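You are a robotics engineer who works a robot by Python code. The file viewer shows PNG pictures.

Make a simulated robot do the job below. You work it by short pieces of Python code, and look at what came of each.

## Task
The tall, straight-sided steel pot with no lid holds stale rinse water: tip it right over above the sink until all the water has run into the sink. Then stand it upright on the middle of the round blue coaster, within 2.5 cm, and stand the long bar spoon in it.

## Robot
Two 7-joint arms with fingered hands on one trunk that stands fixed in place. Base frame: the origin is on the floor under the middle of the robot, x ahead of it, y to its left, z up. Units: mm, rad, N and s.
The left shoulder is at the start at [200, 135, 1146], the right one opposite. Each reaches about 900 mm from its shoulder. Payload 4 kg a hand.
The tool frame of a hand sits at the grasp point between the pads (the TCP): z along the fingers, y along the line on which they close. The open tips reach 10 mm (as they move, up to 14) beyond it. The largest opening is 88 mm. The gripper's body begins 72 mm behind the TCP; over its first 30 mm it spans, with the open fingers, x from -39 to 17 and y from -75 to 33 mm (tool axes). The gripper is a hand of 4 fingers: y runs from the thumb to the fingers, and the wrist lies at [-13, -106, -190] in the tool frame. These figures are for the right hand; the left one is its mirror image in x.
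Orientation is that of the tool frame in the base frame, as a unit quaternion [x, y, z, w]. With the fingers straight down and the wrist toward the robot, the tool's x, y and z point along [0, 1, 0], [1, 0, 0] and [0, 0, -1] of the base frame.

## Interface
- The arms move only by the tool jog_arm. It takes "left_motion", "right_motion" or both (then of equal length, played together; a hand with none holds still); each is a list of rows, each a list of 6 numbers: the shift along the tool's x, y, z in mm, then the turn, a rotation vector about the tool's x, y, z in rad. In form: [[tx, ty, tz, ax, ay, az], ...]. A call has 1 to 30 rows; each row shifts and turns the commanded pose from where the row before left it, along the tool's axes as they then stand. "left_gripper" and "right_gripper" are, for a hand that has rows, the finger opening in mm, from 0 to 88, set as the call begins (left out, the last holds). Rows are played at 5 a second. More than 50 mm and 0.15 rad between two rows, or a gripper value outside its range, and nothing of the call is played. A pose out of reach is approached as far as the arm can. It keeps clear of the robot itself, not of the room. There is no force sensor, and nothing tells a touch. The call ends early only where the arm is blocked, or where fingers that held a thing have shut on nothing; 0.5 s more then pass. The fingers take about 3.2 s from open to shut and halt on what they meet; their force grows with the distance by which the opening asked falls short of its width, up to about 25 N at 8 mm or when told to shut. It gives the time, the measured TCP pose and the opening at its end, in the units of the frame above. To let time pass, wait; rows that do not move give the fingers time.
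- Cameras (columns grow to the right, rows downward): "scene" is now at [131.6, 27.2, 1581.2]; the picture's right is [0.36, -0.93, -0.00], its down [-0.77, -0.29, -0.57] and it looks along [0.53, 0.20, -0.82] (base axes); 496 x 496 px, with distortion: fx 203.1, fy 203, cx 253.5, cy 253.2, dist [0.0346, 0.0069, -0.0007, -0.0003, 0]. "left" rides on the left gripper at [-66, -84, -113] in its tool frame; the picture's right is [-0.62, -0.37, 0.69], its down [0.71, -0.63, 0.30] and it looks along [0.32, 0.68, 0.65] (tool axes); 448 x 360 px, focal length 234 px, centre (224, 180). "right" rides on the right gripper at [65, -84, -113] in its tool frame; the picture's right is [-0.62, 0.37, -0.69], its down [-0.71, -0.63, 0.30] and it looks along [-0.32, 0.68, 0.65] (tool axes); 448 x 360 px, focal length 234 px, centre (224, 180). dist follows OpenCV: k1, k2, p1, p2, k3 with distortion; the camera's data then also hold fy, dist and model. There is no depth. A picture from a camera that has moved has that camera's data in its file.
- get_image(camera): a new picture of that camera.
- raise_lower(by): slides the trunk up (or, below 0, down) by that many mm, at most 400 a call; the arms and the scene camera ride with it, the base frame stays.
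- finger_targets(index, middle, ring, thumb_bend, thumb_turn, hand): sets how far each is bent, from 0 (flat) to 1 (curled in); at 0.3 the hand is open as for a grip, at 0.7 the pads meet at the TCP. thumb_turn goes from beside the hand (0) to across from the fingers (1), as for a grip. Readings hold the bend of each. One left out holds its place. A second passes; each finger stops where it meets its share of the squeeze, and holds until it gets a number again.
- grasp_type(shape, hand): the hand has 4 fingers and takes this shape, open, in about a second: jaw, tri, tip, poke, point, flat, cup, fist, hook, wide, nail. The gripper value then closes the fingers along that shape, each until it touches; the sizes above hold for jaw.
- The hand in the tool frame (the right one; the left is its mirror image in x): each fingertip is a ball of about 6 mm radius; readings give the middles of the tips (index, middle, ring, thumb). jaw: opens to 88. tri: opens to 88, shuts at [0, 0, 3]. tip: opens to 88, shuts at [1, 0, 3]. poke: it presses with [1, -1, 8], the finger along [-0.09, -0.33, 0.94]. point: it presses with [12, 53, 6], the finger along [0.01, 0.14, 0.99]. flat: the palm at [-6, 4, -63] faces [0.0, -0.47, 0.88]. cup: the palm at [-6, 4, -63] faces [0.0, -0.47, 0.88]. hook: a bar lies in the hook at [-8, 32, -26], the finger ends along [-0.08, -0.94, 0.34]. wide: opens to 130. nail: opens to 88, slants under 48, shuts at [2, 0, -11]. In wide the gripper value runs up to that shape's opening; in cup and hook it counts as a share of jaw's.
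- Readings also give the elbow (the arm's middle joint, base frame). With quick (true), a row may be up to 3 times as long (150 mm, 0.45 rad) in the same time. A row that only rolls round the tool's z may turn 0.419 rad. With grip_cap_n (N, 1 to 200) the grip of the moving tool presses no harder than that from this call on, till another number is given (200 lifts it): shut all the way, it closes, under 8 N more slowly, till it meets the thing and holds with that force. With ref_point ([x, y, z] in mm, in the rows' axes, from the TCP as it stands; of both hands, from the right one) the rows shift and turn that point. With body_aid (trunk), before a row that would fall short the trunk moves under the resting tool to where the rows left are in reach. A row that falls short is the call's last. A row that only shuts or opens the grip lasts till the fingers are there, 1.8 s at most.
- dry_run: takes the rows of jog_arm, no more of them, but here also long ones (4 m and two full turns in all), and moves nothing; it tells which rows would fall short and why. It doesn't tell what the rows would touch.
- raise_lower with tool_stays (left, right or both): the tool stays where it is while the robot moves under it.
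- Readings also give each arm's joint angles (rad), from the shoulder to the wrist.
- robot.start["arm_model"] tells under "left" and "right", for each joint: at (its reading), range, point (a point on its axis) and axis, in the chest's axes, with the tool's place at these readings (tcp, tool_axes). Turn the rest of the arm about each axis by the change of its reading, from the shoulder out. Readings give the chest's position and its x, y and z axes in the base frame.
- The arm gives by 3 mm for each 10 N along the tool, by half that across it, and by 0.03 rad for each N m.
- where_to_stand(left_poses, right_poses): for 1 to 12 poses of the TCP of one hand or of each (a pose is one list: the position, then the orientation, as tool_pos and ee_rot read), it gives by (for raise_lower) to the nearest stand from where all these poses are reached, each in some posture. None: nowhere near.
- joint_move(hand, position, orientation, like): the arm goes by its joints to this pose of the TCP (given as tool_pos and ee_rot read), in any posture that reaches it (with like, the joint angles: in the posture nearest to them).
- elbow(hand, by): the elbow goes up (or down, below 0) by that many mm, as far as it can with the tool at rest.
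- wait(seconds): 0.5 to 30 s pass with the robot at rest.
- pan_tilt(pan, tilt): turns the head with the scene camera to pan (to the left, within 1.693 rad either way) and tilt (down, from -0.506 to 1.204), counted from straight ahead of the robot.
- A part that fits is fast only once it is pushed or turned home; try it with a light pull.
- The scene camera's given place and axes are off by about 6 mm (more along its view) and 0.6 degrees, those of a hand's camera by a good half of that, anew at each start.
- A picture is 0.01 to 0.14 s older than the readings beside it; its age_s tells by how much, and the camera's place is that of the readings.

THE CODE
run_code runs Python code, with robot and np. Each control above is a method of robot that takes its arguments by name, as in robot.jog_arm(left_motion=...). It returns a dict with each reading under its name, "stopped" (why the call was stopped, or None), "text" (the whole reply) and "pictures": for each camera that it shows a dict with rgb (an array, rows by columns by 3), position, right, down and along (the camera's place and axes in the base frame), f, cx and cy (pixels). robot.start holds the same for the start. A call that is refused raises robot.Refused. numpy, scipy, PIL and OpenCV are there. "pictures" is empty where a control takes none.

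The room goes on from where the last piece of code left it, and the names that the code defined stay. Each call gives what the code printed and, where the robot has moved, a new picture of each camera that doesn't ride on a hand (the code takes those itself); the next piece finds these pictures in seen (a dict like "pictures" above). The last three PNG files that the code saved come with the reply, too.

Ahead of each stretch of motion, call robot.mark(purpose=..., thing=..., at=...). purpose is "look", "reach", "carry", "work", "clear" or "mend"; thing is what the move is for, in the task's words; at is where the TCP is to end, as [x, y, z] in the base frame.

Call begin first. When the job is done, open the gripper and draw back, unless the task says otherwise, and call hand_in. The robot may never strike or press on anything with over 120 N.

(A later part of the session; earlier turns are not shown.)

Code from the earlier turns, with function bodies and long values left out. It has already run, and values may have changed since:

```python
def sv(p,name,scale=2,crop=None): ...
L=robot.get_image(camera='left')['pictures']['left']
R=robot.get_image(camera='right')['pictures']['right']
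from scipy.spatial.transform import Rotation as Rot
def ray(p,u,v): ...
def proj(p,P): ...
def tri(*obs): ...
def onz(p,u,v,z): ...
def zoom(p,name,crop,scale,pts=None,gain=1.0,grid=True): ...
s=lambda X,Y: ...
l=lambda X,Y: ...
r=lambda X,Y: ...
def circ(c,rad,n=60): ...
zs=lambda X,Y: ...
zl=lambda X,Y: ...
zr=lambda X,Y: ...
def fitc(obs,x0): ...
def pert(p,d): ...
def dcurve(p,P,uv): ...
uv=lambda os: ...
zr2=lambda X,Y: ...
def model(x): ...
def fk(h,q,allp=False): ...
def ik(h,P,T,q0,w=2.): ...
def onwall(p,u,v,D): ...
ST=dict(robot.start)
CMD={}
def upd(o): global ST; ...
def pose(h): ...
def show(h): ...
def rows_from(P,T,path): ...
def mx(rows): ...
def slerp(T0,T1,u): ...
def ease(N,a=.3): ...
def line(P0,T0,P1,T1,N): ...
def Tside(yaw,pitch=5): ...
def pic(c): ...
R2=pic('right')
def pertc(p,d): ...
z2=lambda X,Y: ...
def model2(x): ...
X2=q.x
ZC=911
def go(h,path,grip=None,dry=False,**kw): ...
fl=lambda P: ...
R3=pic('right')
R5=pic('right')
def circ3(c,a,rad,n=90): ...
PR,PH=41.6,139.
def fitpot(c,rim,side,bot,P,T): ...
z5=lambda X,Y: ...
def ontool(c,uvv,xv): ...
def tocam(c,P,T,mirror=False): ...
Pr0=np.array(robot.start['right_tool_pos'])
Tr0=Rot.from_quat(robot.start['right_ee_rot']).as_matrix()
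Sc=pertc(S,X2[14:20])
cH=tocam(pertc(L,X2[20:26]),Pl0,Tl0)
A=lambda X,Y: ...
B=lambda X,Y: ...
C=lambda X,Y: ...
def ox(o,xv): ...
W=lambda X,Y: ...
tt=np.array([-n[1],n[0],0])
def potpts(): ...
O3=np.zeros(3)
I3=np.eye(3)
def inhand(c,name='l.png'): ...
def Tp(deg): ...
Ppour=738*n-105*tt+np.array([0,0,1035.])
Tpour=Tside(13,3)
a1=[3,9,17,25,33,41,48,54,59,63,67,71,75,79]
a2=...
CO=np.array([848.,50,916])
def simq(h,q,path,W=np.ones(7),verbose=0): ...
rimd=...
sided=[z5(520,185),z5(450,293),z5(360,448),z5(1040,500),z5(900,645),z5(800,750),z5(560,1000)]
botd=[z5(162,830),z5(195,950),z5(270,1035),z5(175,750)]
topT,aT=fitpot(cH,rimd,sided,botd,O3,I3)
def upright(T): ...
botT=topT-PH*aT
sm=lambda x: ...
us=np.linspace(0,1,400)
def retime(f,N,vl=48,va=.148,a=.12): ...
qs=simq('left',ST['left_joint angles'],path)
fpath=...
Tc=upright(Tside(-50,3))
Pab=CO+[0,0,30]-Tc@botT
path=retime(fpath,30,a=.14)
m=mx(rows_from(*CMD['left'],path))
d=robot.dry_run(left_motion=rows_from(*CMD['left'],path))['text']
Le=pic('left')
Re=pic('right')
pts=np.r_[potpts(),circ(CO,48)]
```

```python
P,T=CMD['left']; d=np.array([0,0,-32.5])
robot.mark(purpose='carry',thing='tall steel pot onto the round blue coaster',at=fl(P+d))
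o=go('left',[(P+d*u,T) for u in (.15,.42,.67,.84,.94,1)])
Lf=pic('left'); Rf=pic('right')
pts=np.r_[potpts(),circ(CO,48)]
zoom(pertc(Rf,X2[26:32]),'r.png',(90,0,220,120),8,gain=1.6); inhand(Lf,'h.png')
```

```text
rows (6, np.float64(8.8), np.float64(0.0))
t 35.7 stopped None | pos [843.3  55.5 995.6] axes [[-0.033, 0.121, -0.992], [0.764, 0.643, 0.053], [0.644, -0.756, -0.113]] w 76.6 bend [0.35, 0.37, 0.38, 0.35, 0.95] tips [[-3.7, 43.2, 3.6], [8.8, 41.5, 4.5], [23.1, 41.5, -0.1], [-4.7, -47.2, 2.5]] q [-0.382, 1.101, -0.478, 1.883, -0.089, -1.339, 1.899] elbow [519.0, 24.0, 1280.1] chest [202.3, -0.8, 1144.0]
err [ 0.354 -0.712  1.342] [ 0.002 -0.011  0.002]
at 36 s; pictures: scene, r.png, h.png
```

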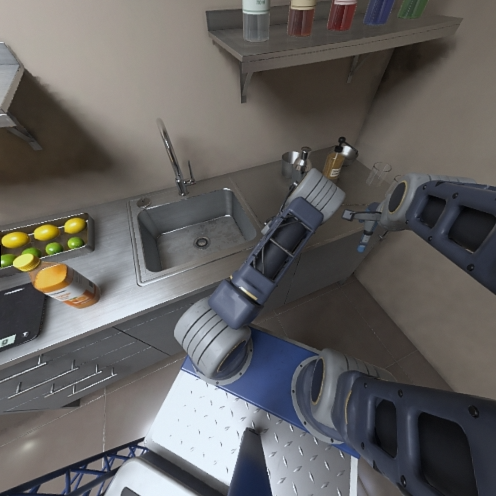

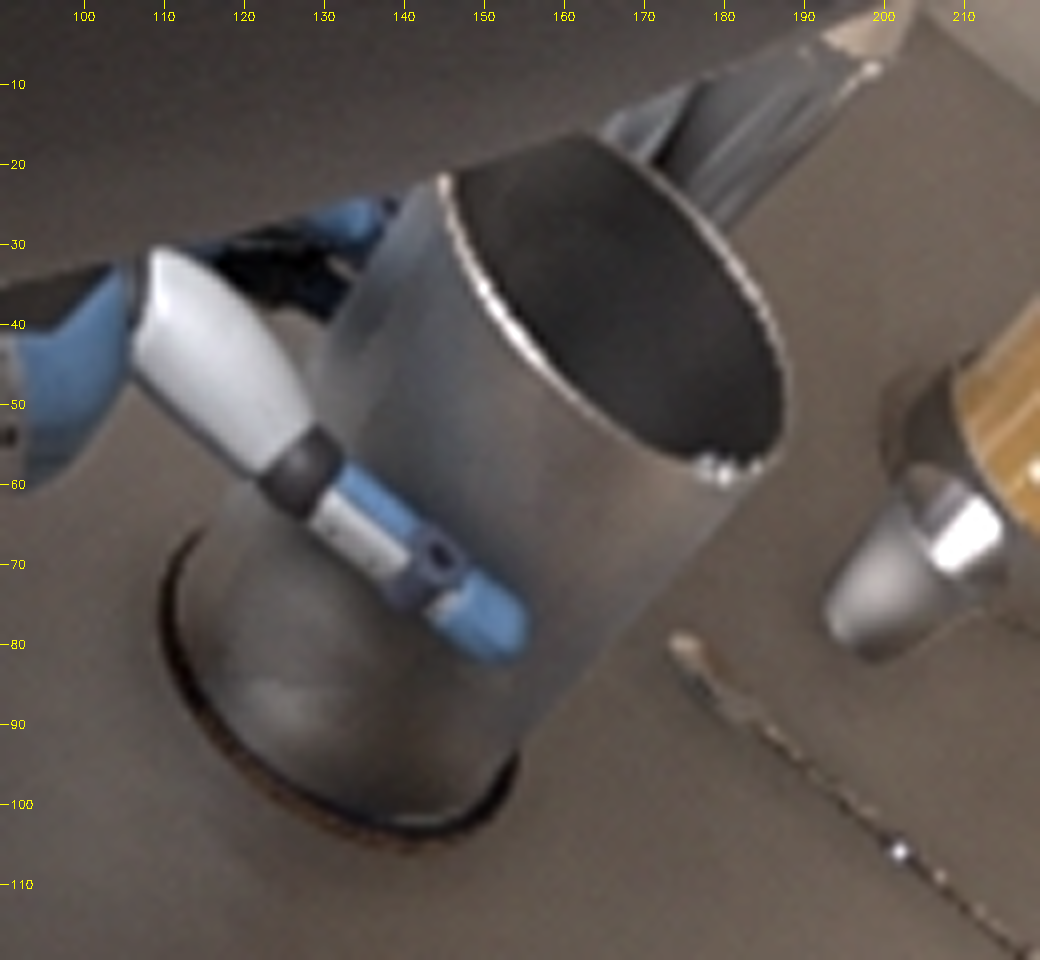

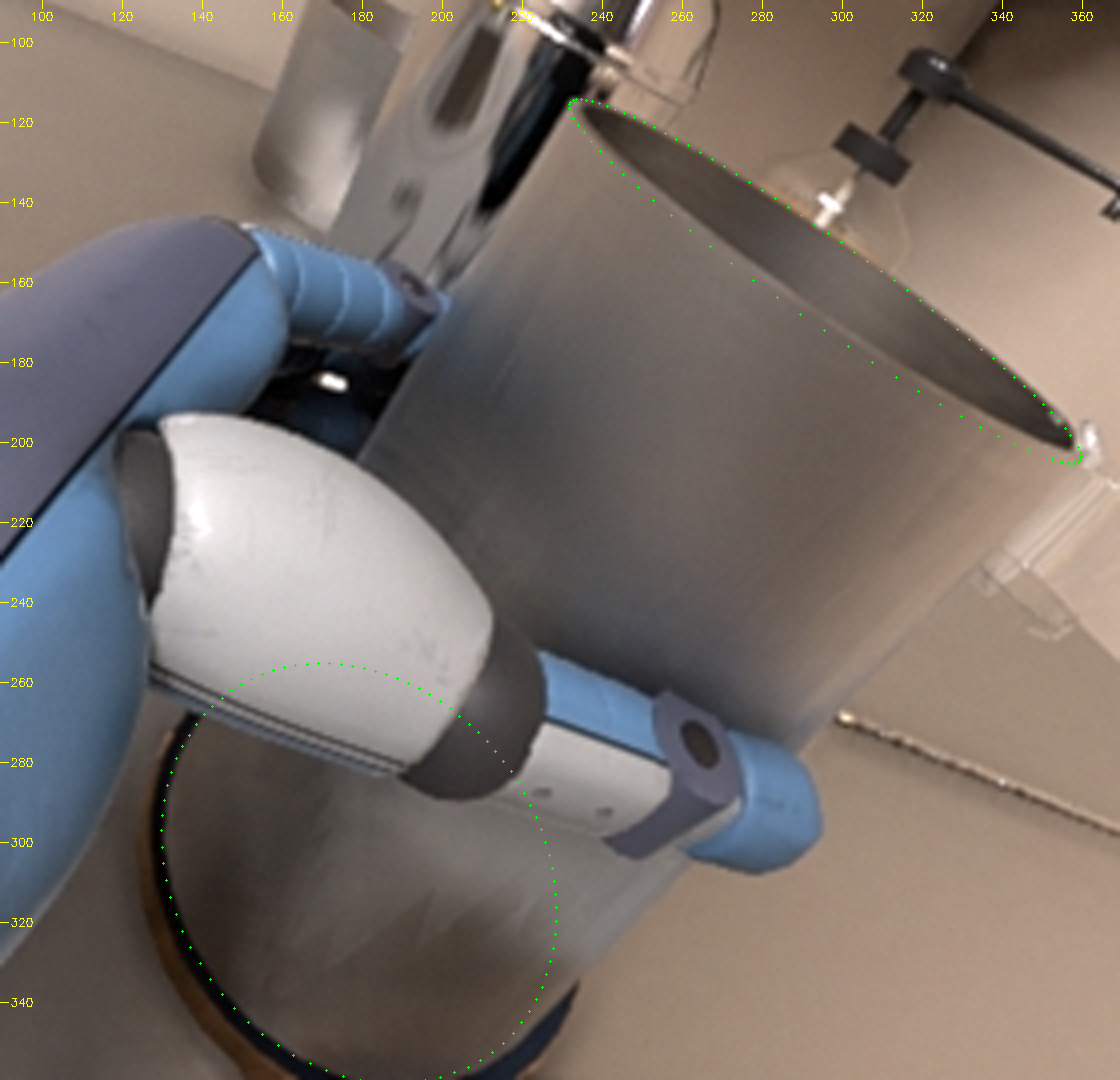

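```python
show('right')
P,T=CMD['left']
zh=T[:,2].copy(); zh[2]=0; zh/=np.linalg.norm(zh)
Ppark=np.array([735,235,1060.]); Tpark=Tside(-68,8)
def bez(ps,u):
    ps=[np.array(p,float) for p in ps]
    while len(ps)>1: ps=[a+(b-a)*u for a,b in zip(ps[:-1],ps[1:])]
    return ps[0]
path=[(bez([P,P-100*zh,Ppark],u),slerp(T,Tpark,sm((u-.2)/.8))) for u in ease(9)]
qs=simq('left',ST['left_joint angles'],path)
for (p,t),qq in zip(path,qs):
    _,_,pp,ax=fk('left',qq,True); print(p.round(),(t.T@(np.array([848,50,p[2]])-p)).round(),'wrist',pp[5].round(),'elb',pp[3].round(),qq.round(2))
d=robot.dry_run(left_motion=rows_from(P,T,path))['text']; assert 'every row is in reach' in d
robot.mark(purpose='clear',thing='tall steel pot',at=fl(Ppark))
o=go('left',[(P,T)],grip=110)
assert ST['left_gripper_width']>97
o=go('left',path)
Lg=pic('left'); Rg=pic('right'); Sg=pic('scene')
pts=np.r_[circ(CO,PR),circ(CO+[0,0,PH],PR)]
zoom(pertc(Lg,X2[20:26]),'l.png',(0,0,448,360),2.5,pts,gain=1.3); zoom(pertc(Rg,X2[26:32]),'r.png',(90,0,270,160),6,pts,gain=1.5); zoom(pertc(Sg,X2[14:20]),'s.png',(240,130,400,240),7,pts,gain=1.5)
```

```text
t 35.7 stopped None | pos [ 542.  -112.6 1191.1] axes [[0.0, 1.0, 0.001], [1.0, 0.0, -0.001], [-0.001, 0.001, -1.0]] w 87.6 bend [0.3, 0.3, 0.3, 0.3, 0.97] tips [[5.0, 48.4, 2.4], [-9.3, 50.1, 3.2], [-22.4, 49.0, 0.0], [-0.3, -50.6, 0.8]] q [-0.019, -0.278, 0.016, 2.344, -0.042, 0.431, 0.07] elbow [135.3, -135.1, 1500.6] chest [202.3, -0.8, 1144.0]
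[838.  62. 994.] [-2. -0. 16.] wrist [ 634.  140. 1000.] elb [ 519.   28. 1279.] [-0.37  1.1  -0.48  1.89 -0.1  -1.35  1.91]
[824.  79. 996.] [-5. -1. 38.] wrist [ 621.  157. 1001.] elb [ 520.   36. 1282.] [-0.35  1.1  -0.5   1.94 -0.13 -1.4   1.92]
[ 807.  102. 1000.] [-8. -2. 66.] wrist [ 605.  182. 1005.] elb [ 522.   48. 1286.] [-0.32  1.09 -0.52  2.   -0.19 -1.47  1.94]
[ 791.  127. 1006.] [-12.   0.  95.] wrist [ 593.  217. 1014.] elb [ 525.   66. 1290.] [-0.27  1.08 -0.57  2.03 -0.31 -1.54  1.97]
[ 776.  152. 1016.] [-16.   7. 123.] wrist [ 586.  257. 1025.] elb [ 527.   87. 1292.] [-0.21  1.07 -0.63  2.03 -0.46 -1.62  2.01]
[ 762.  178. 1028.] [-20.  18. 152.] wrist [ 580.  298. 1039.] elb [ 529.  109. 1295.] [-0.15  1.07 -0.69  2.01 -0.61 -1.69  2.05]
[ 748.  205. 1042.] [-25.  29. 180.] wrist [ 575.  336. 1055.] elb [ 528.  130. 1298.] [-0.09  1.06 -0.75  1.98 -0.74 -1.76  2.09]
[ 739.  227. 1055.] [-28.  35. 203.] wrist [ 569.  362. 1069.] elb [ 526.  145. 1302.] [-0.05  1.05 -0.79  1.96 -0.81 -1.8   2.12]
[ 735.  235. 1060.] [-30.  35. 212.] wrist [ 566.  371. 1074.] elb [ 525.  150. 1304.] [-0.03  1.05 -0.8   1.96 -0.83 -1.81  2.13]
rows (1, np.float64(0.0), np.float64(0.0))
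t 37.1 stopped None | pos [842.6  56.8 992. ] axes [[-0.042, 0.121, -0.992], [0.766, 0.641, 0.046], [0.642, -0.758, -0.119]] w 110.1 bend [0.23, 0.23, 0.21, 0.0, 1.0] tips [[-5.4, 60.3, -3.9], [10.0, 61.1, -2.6], [23.3, 61.8, -7.3], [0.2, -61.4, -4.9]] q [-0.38, 1.103, -0.476, 1.883, -0.093, -1.335, 1.901] elbow [519.9, 24.8, 1279.7] chest [202.5, -0.8, 1143.8]
err [-0.346  0.588 -2.258] [ 0.002 -0.001  0.001]
rows (9, np.float64(33.5), np.float64(0.082))
t 39.3 stopped None | pos [ 735.4  233.8 1059.7] axes [[-0.053, 0.131, -0.99], [0.928, 0.373, -0.0], [0.369, -0.919, -0.141]] w 110.2 bend [0.23, 0.23, 0.21, 0.0, 1.0] tips [[-5.4, 60.3, -3.9], [10.0, 61.1, -2.6], [23.3, 61.8, -7.3], [0.2, -61.1, -5.0]] q [0.012, 1.0, -0.728, 1.967, -0.876, -1.761, 2.077] elbow [518.5, 162.1, 1315.8] chest [202.0, -0.2, 1144.9]
err [ 0.4 -1.2 -0.3] [ 0.002  0.001 -0.002]
at 39 s; pictures: scene, l.png, r.png, s.png
```

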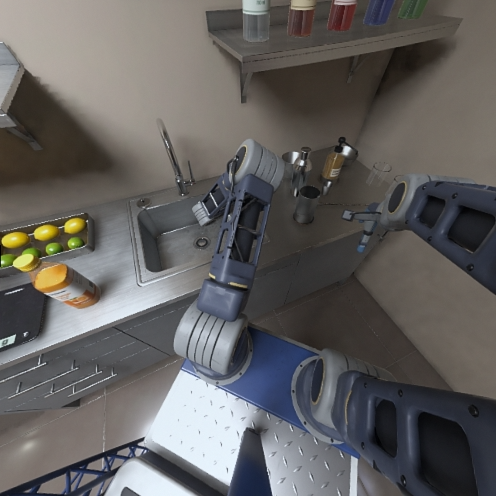

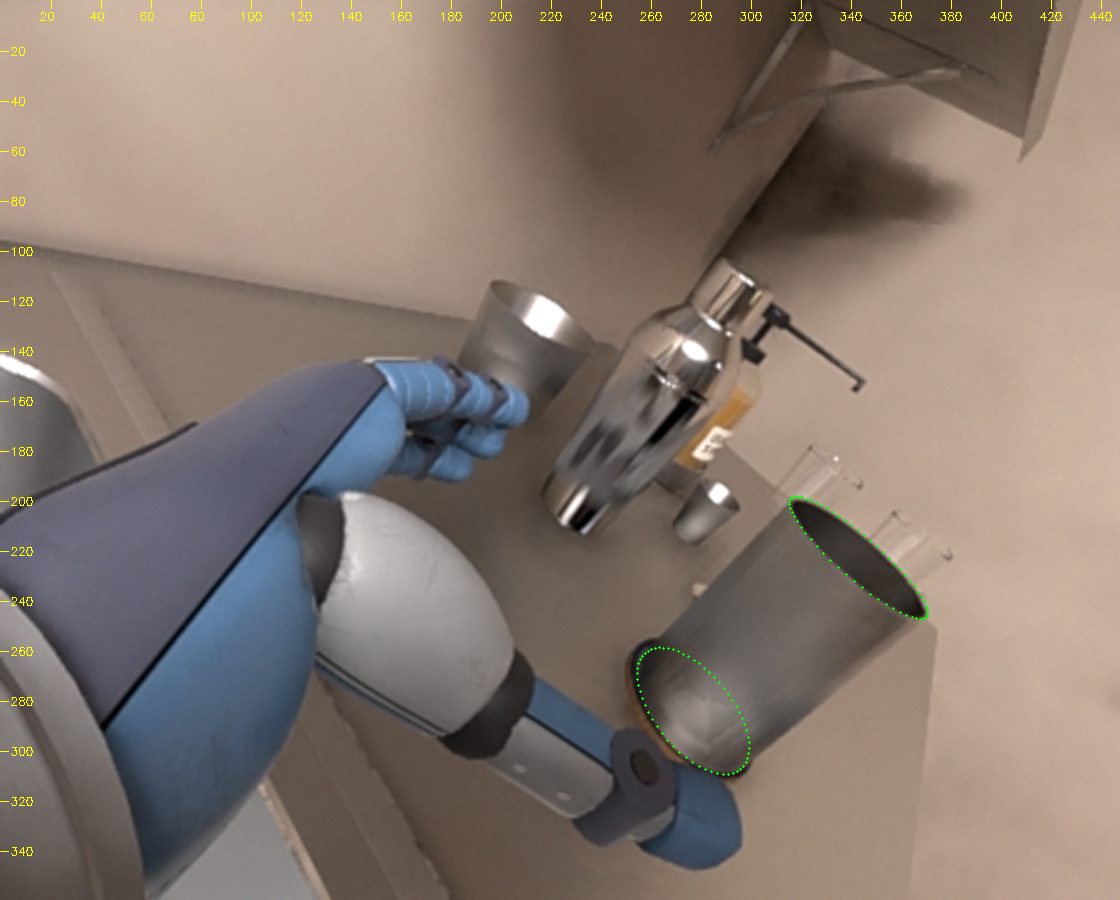

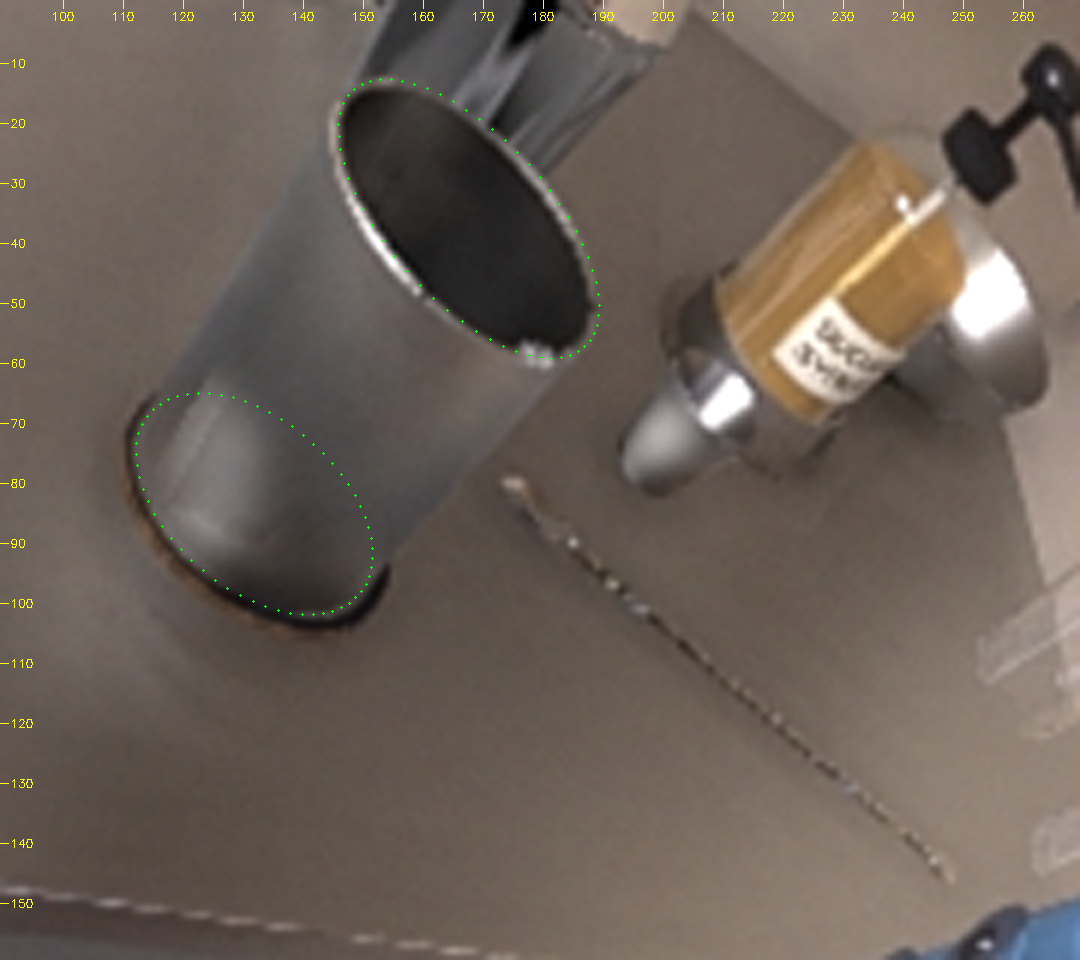

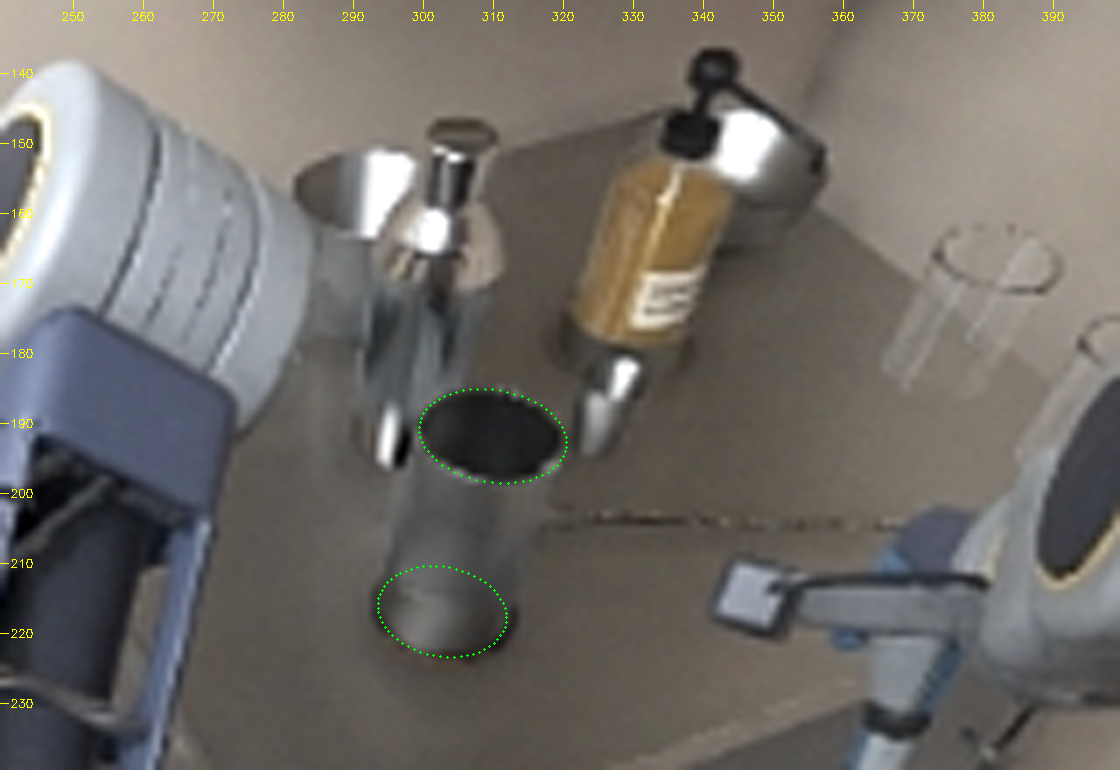

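```python
zoom(Le,'a.png',(280,200,448,345),7,gain=1.3); zoom(Lf,'b.png',(285,255,400,320),10,gain=1.3)
Rm=dict(R); Rm['rgb']=np.mean([x['rgb'].astype(float) for x in (R,R2,R3,R5)],0).astype(np.uint8)
zoom(Rm,'c.png',(165,72,260,155),12,gain=1.7)
```

```text
at 39 s; pictures: a.png, b.png, c.png
```

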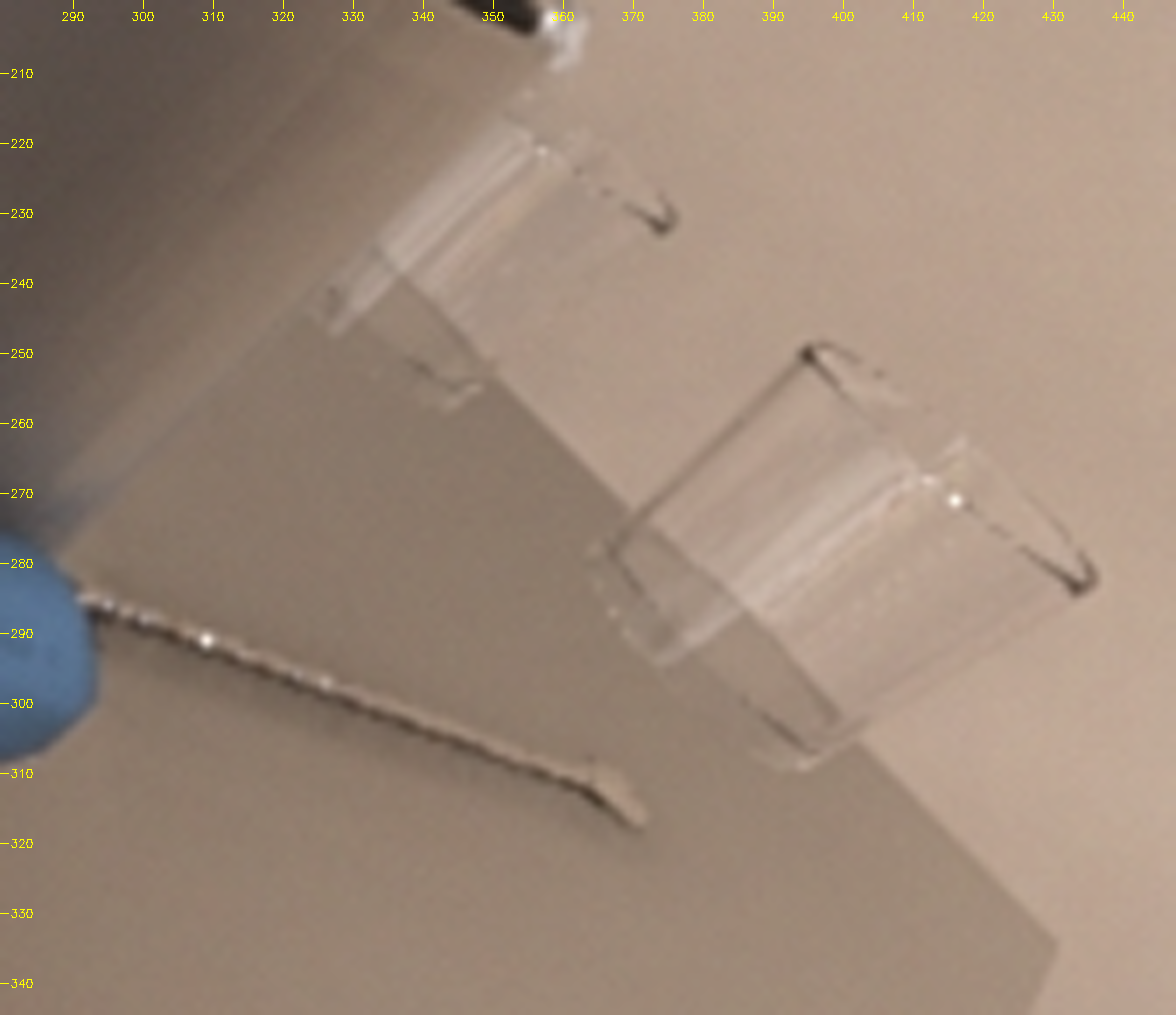

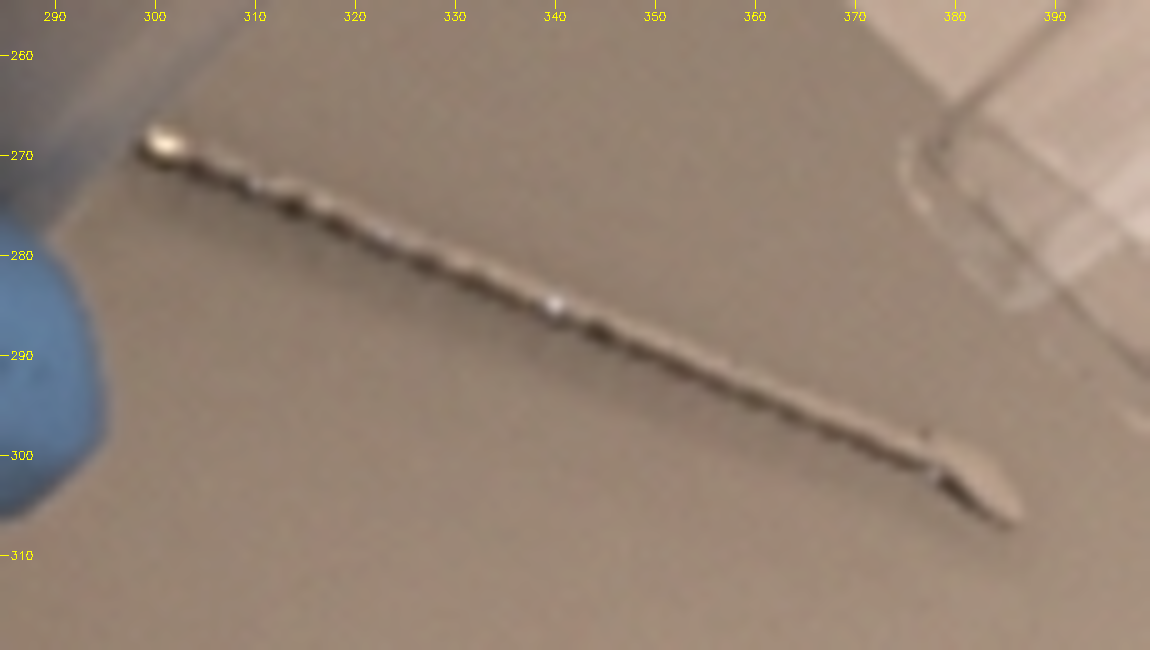

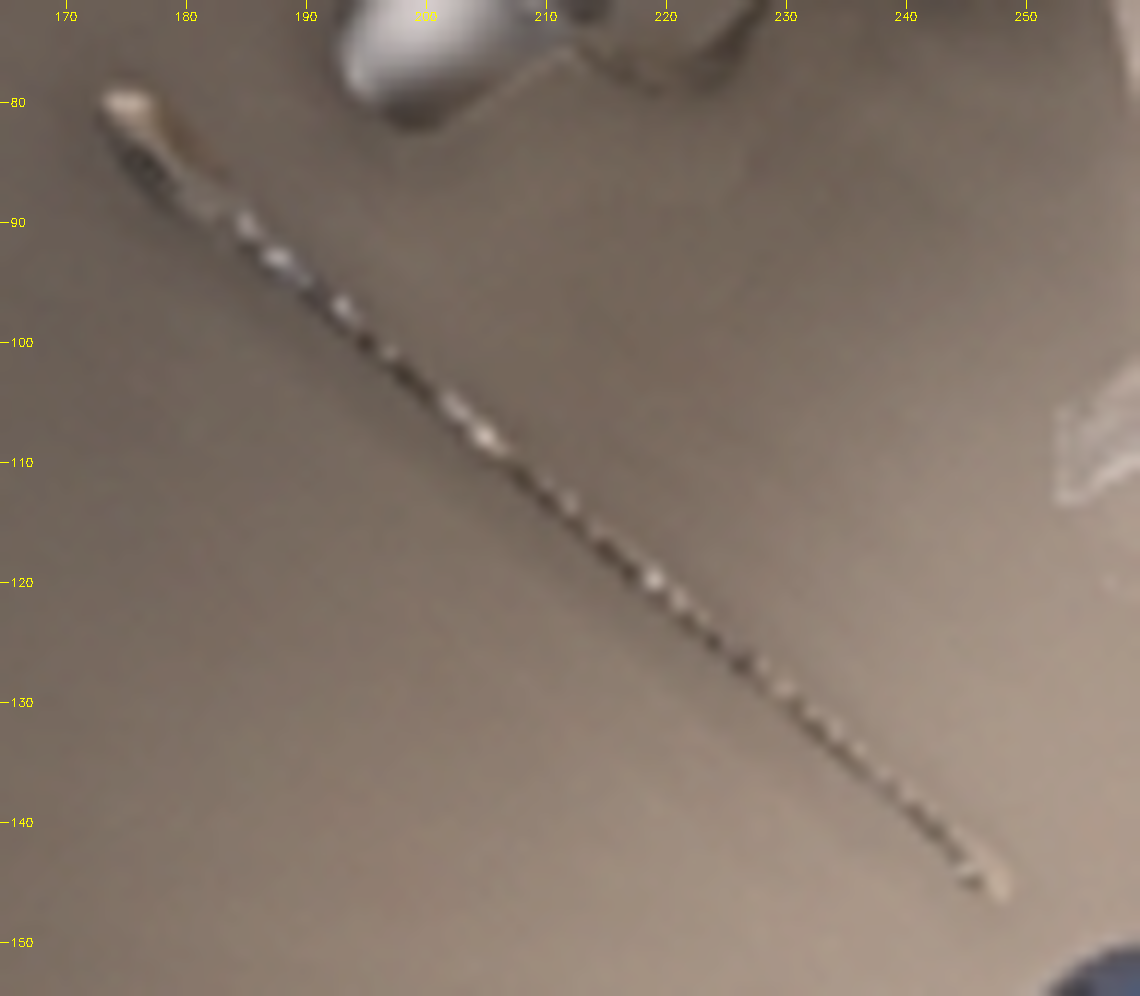

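```python
cLe=pertc(Le,X2[20:26]); cLf=pertc(Lf,X2[20:26]); cRr=pertc(R,X2[26:32]); cL0=pertc(L,X2[20:26])
ea=lambda X,Y:(cLe,280+X/7-.5,200+Y/7-.5); fb=lambda X,Y:(cLf,285+X/10-.5,255+Y/10-.5); rc=lambda X,Y:(cRr,165+X/12-.5,72+Y/12-.5)
print('end',tri(ea(645,824),fb(1020,520),rc(1007,898)))
print('neck',tri(ea(582,783),fb(925,462),rc(955,850)))
print('tip',tri((cL0,)+zl(700,188)[1:],rc(112,92)))
def plane(o1,o2):
    p,d1=ray(*o1); _,d2=ray(*o2); m=np.cross(d1,d2); return p,m/np.linalg.norm(m)
for pl in (plane(ea(105,605),ea(560,775)),plane(fb(200,160),fb(900,450))):
    for o_ in (rc(365,340),rc(655,582),rc(925,820)):
        p,d=ray(*o_); print(p+d*((pl[0]-p)@pl[1])/(d@pl[1]))
print('glass near',tri(ea(950,468),(cRr,)+zr(1000,675)[1:]),onz(*ea(725,650),ZC))
print('glass far',tri(ea(590,165),(cRr,)+zr(950,510)[1:],(Sc,)+zs(997,260)[1:]))
print('counter corner',onz(*ea(1057,943),ZC),onz(*ea(500,378),ZC), onz(*ea(1057,943),ZC)@tt)
```

```text
end (array([1051.886, -264.07 ,  908.777]), [1.8, 0.6, 1.2])
neck (array([1049.802, -244.425,  908.644]), [0.6, 1.1, 0.6])
tip (array([960.208,  13.213, 918.186]), [1.3, 1.3])
[971.778 -54.914 921.583]
[ 982.642 -133.775  933.909]
[1031.479 -228.014  918.735]
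[963.117 -54.806 928.041]
[1014.033 -138.89   911.729]
[1025.338 -226.088  922.867]
glass near (array([1144.823, -327.215,  999.582]), [1.0, 1.0]) [1157.56  -341.137  911.   ]
glass far (array([1215.586, -234.371, 1004.195]), [6.1, 0.5, 5.7])
counter corner [1112.819 -428.219  911.   ] [1251.399 -295.194  911.   ] -1083.5929701737546
at 39 s; pictures: none, as the robot has not moved
```

```python
CMD['right']=pose('right')
TIP=np.array([961,13,916.]); END=np.array([1048,-261,915.5]); U=(END-TIP)/np.linalg.norm(END-TIP)
PIN=np.array([2,0,-11.])
def Tsp(th,ph,ps=0,U_=None):
    u=(U if U_ is None else U_).copy(); u[2]=0; u/=np.linalg.norm(u)
    x=-u; z=np.array([0,0,-1.]); T=np.c_[x,np.cross(z,x),z]
    T=Rot.from_rotvec([0,0,-np.radians(ps)]).as_matrix()@T
    return T@Rot.from_rotvec([-np.radians(th),0,0]).as_matrix()@Rot.from_rotvec([0,-np.radians(ph),0]).as_matrix()
SH=fk('right',ST['right_joint angles'],True)[2][1]; print(SH)
for s_,th,ph,ps in [(170,0,0,0),(170,12,0,0),(170,14,0,0),(170,8,15,0),(170,10,15,0),(170,4,25,0),(170,5,25,0),(170,6,25,0),(170,8,25,0),(170,6,20,8),(170,8,10,10)]:
    T=Tsp(th,ph,ps); P=TIP+s_*U-T@PIN; Wp=P+T@[-13,-106,-190]
    t=robot.dry_run(right_motion=rows_from(*CMD['right'],line(*CMD['right'],P+[-40,0,80],T,12)+[(P,T)]))['text']
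    print((s_,th,ph,ps),Wp.round(),np.linalg.norm(Wp-SH).round(1),t.split('right fingertips')[0][:330])
```

```text
[ 199.327 -135.7   1146.114]
(170, 0, 0, 0) [ 916. -195. 1095.] 720.9 right hand would fall short: row 13 (row 13: the arm is stretched; short by 78.0 mm and 0.0 rad; no clear posture reaches the last pose from here; with body_aid the robot looks for a place from which the rows are in reach)

(170, 12, 0, 0) [ 883. -206. 1069.] 691.3 right hand would fall short: row 13 (row 13: the arm is stretched; short by 9.0 mm and 0.0 rad; no clear posture reaches the last pose from here; it does with the tool turned by [-0.227, -0.454, -0.07] rad about the base axes; with body_aid the robot looks for a place from which the rows are in reach)

(170, 14, 0, 0) [ 878. -208. 1064.] 687.1 every row is in reach

(170, 8, 15, 0) [ 879. -158. 1076.] 684.0 every row is in reach

(170, 10, 15, 0) [ 874. -160. 1071.] 679.3 every row is in reach

(170, 4, 25, 0) [ 882. -125. 1076.] 686.0 every row is in reach

(170, 5, 25, 0) [ 879. -126. 1074.] 683.5 every row is in reach

(170, 6, 25, 0) [ 876. -127. 1072.] 681.1 every row is in reach

(170, 8, 25, 0) [ 871. -129. 1068.] 676.5 every row is in reach

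(170, 6, 20, 8) [ 883. -123. 1077.] 687.0 every row is in reach

(170, 8, 10, 10) [ 882. -150. 1078.] 685.8 every row is in reach
at 39 s; pictures: scene
```

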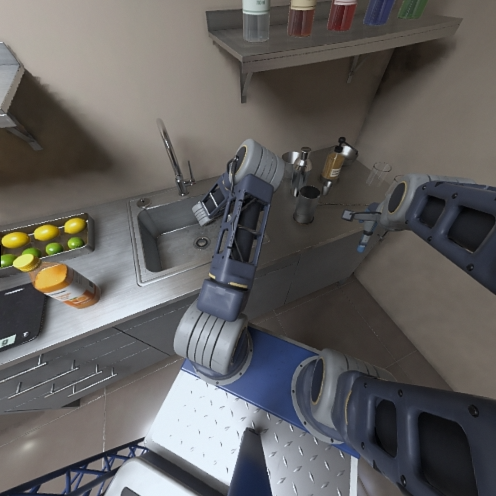

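```python
Ts=Tsp(6,26); G=TIP+168*U; Ps=G-Ts@PIN
print(np.linalg.norm(Ps+Ts@[-13,-106,-190]-SH))
Pabove=Ps+[-12,0,85]
P,T=CMD['right']
path=[(bez([P,Pabove+[-120,0,110],Pabove],u),slerp(T,Ts,u)) for u in ease(16)]
d=robot.dry_run(right_motion=rows_from(P,T,path+[(Ps,Ts)]))['text']; assert 'every row is in reach' in d
assert mx(rows_from(P,T,path))[1]<50 or print(mx(rows_from(P,T,path))) is None
f=lambda u:(bez([P,Pabove+[-120,0,110],Pabove],u),slerp(T,Ts,u))
path=retime(f,16,a=.3)
robot.mark(purpose='reach',thing='long bar spoon',at=fl(Ps))
upd(robot.grasp_type(shape='nail',hand='right')); show('right')
o=go('right',path,grip=20)
Rh=pic('right'); Sh=pic('scene'); Lh=pic('left')
sp_pts=np.array([TIP+U*k for k in range(0,290,12)])
P,T=pose('right'); tips=np.array([P+T@t for t in ST['right_fingertips']])
zoom(pertc(Rh,X2[26:32]),'r.png',(0,0,448,360),2.5,np.r_[sp_pts,tips],gain=1.3); zoom(pertc(Sh,X2[14:20]),'s.png',(280,130,440,250),7,sp_pts,gain=1.5)
```

```text
679.9618768050608
min rows 10.57975621350856
t 40.2 stopped None | pos [ 542.1 -112.1 1191.2] axes [[0.0, 1.0, 0.001], [1.0, 0.0, -0.001], [-0.001, 0.001, -1.0]] w 88.1 bend [0.3, 0.92, 0.91, 0.33, 0.97] tips [[1.0, 49.1, 1.9], [-7.2, -1.8, -38.2], [-21.0, -5.7, -40.7], [-0.3, -50.6, 0.8]] q [-0.019, -0.278, 0.017, 2.346, -0.042, 0.429, 0.07] elbow [136.7, -133.6, 1502.3] chest [201.9, -0.1, 1144.9]
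rows (16, np.float64(40.5), np.float64(0.051))
t 44.6 stopped None | pos [1002.4 -153.7  994.6] axes [[-0.222, 0.871, -0.439], [0.949, 0.296, 0.107], [0.223, -0.393, -0.892]] w 19.6 bend [0.71, 0.93, 0.95, 0.5, 1.0] tips [[1.5, 16.2, -10.2], [-7.8, -2.7, -38.6], [-20.9, -6.3, -46.8], [1.4, -17.1, -12.8]] q [-0.028, 1.196, -0.021, 0.752, -0.398, 0.361, -0.094] elbow [549.9, -125.2, 1243.4] chest [202.3, 0.6, 1144.6]
err [-0.343 -0.554  2.853] [-0.002 -0.003 -0.006]
at 45 s; pictures: scene, r.png, s.png
```

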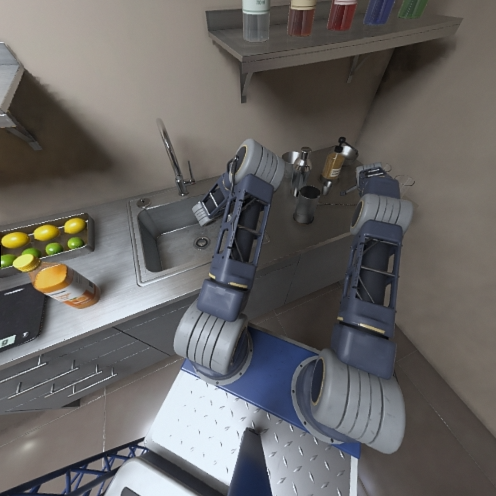

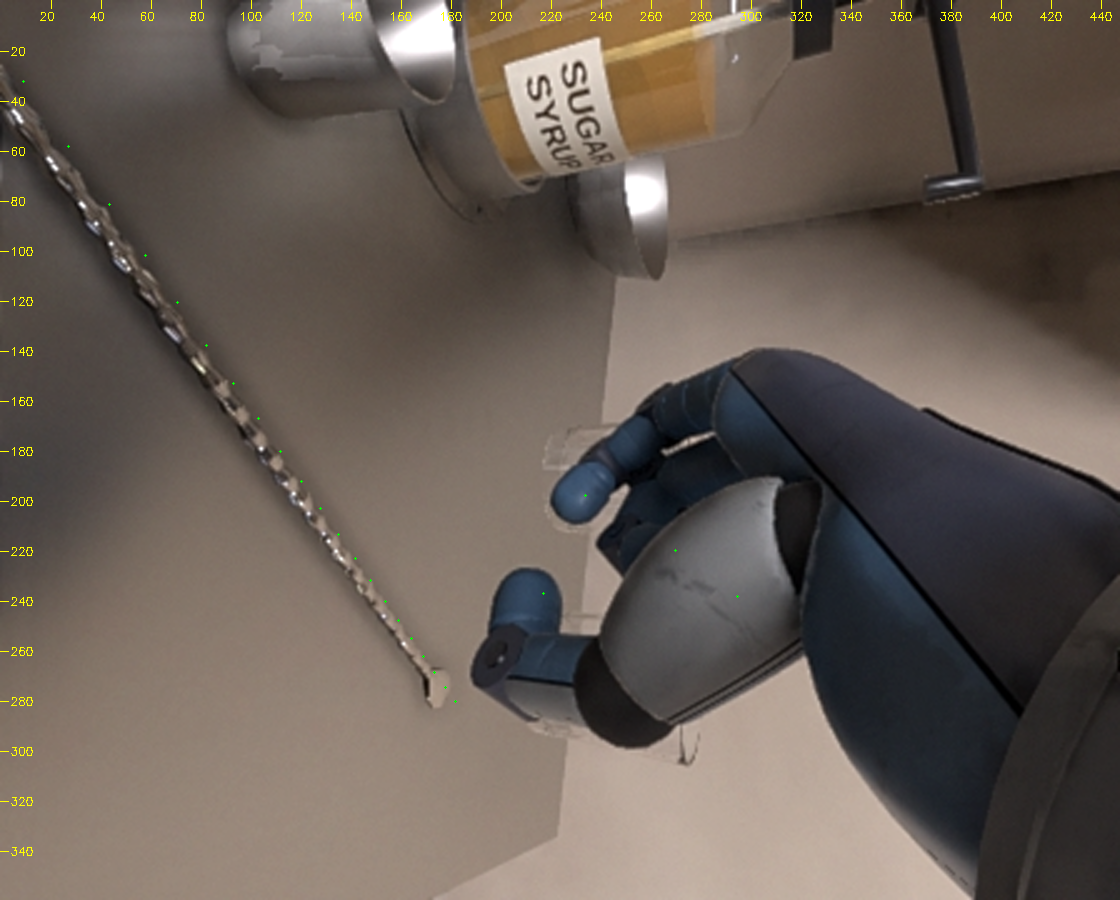

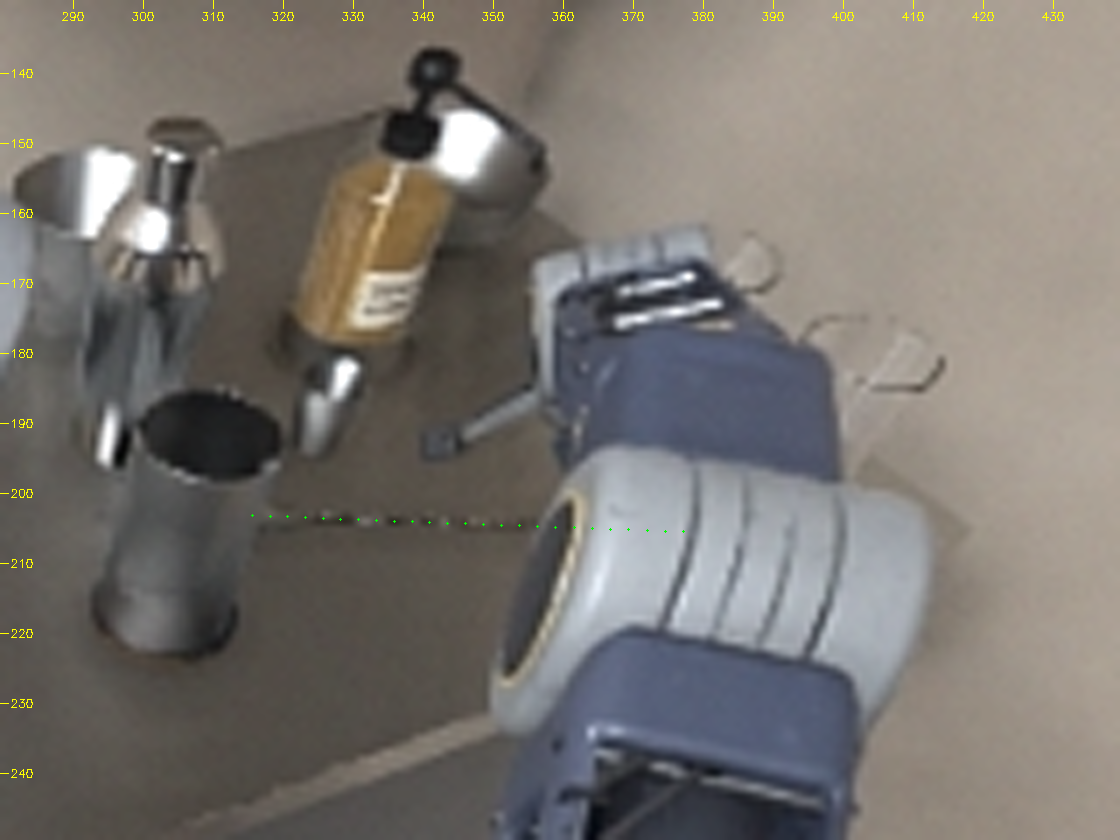

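```python
Rh2=dict(Rh); Rh2['rgb']=np.mean([pic('right')['rgb'].astype(float) for i in range(3)],0).astype(np.uint8)
zoom(Rh2,'a.png',(140,160,290,310),7,gain=1.7)
zoom(Rm,'b.png',(145,140,300,325),6,gain=1.5)
zoom(Rh2,'c.png',(0,20,190,295),4,gain=1.7)
print(tocam(Rh,*pose('right'))['position'],tocam(R,Pr0,Tr0)['position'],[tocam(R,Pr0,Tr0)[k] for k in('right','down','along')],[tocam(Rh,*pose('right'))[k] for k in('right','down','along')])
```

```text
[  67.292  -86.583 -111.598] [  65.759  -84.359 -112.488] [array([-0.62 ,  0.367, -0.694]), array([-0.714, -0.631,  0.304]), array([-0.326,  0.684,  0.653])] [array([-0.619,  0.371, -0.692]), array([-0.716, -0.63 ,  0.303]), array([-0.324,  0.683,  0.655])]
at 45 s; pictures: a.png, b.png, c.png
```

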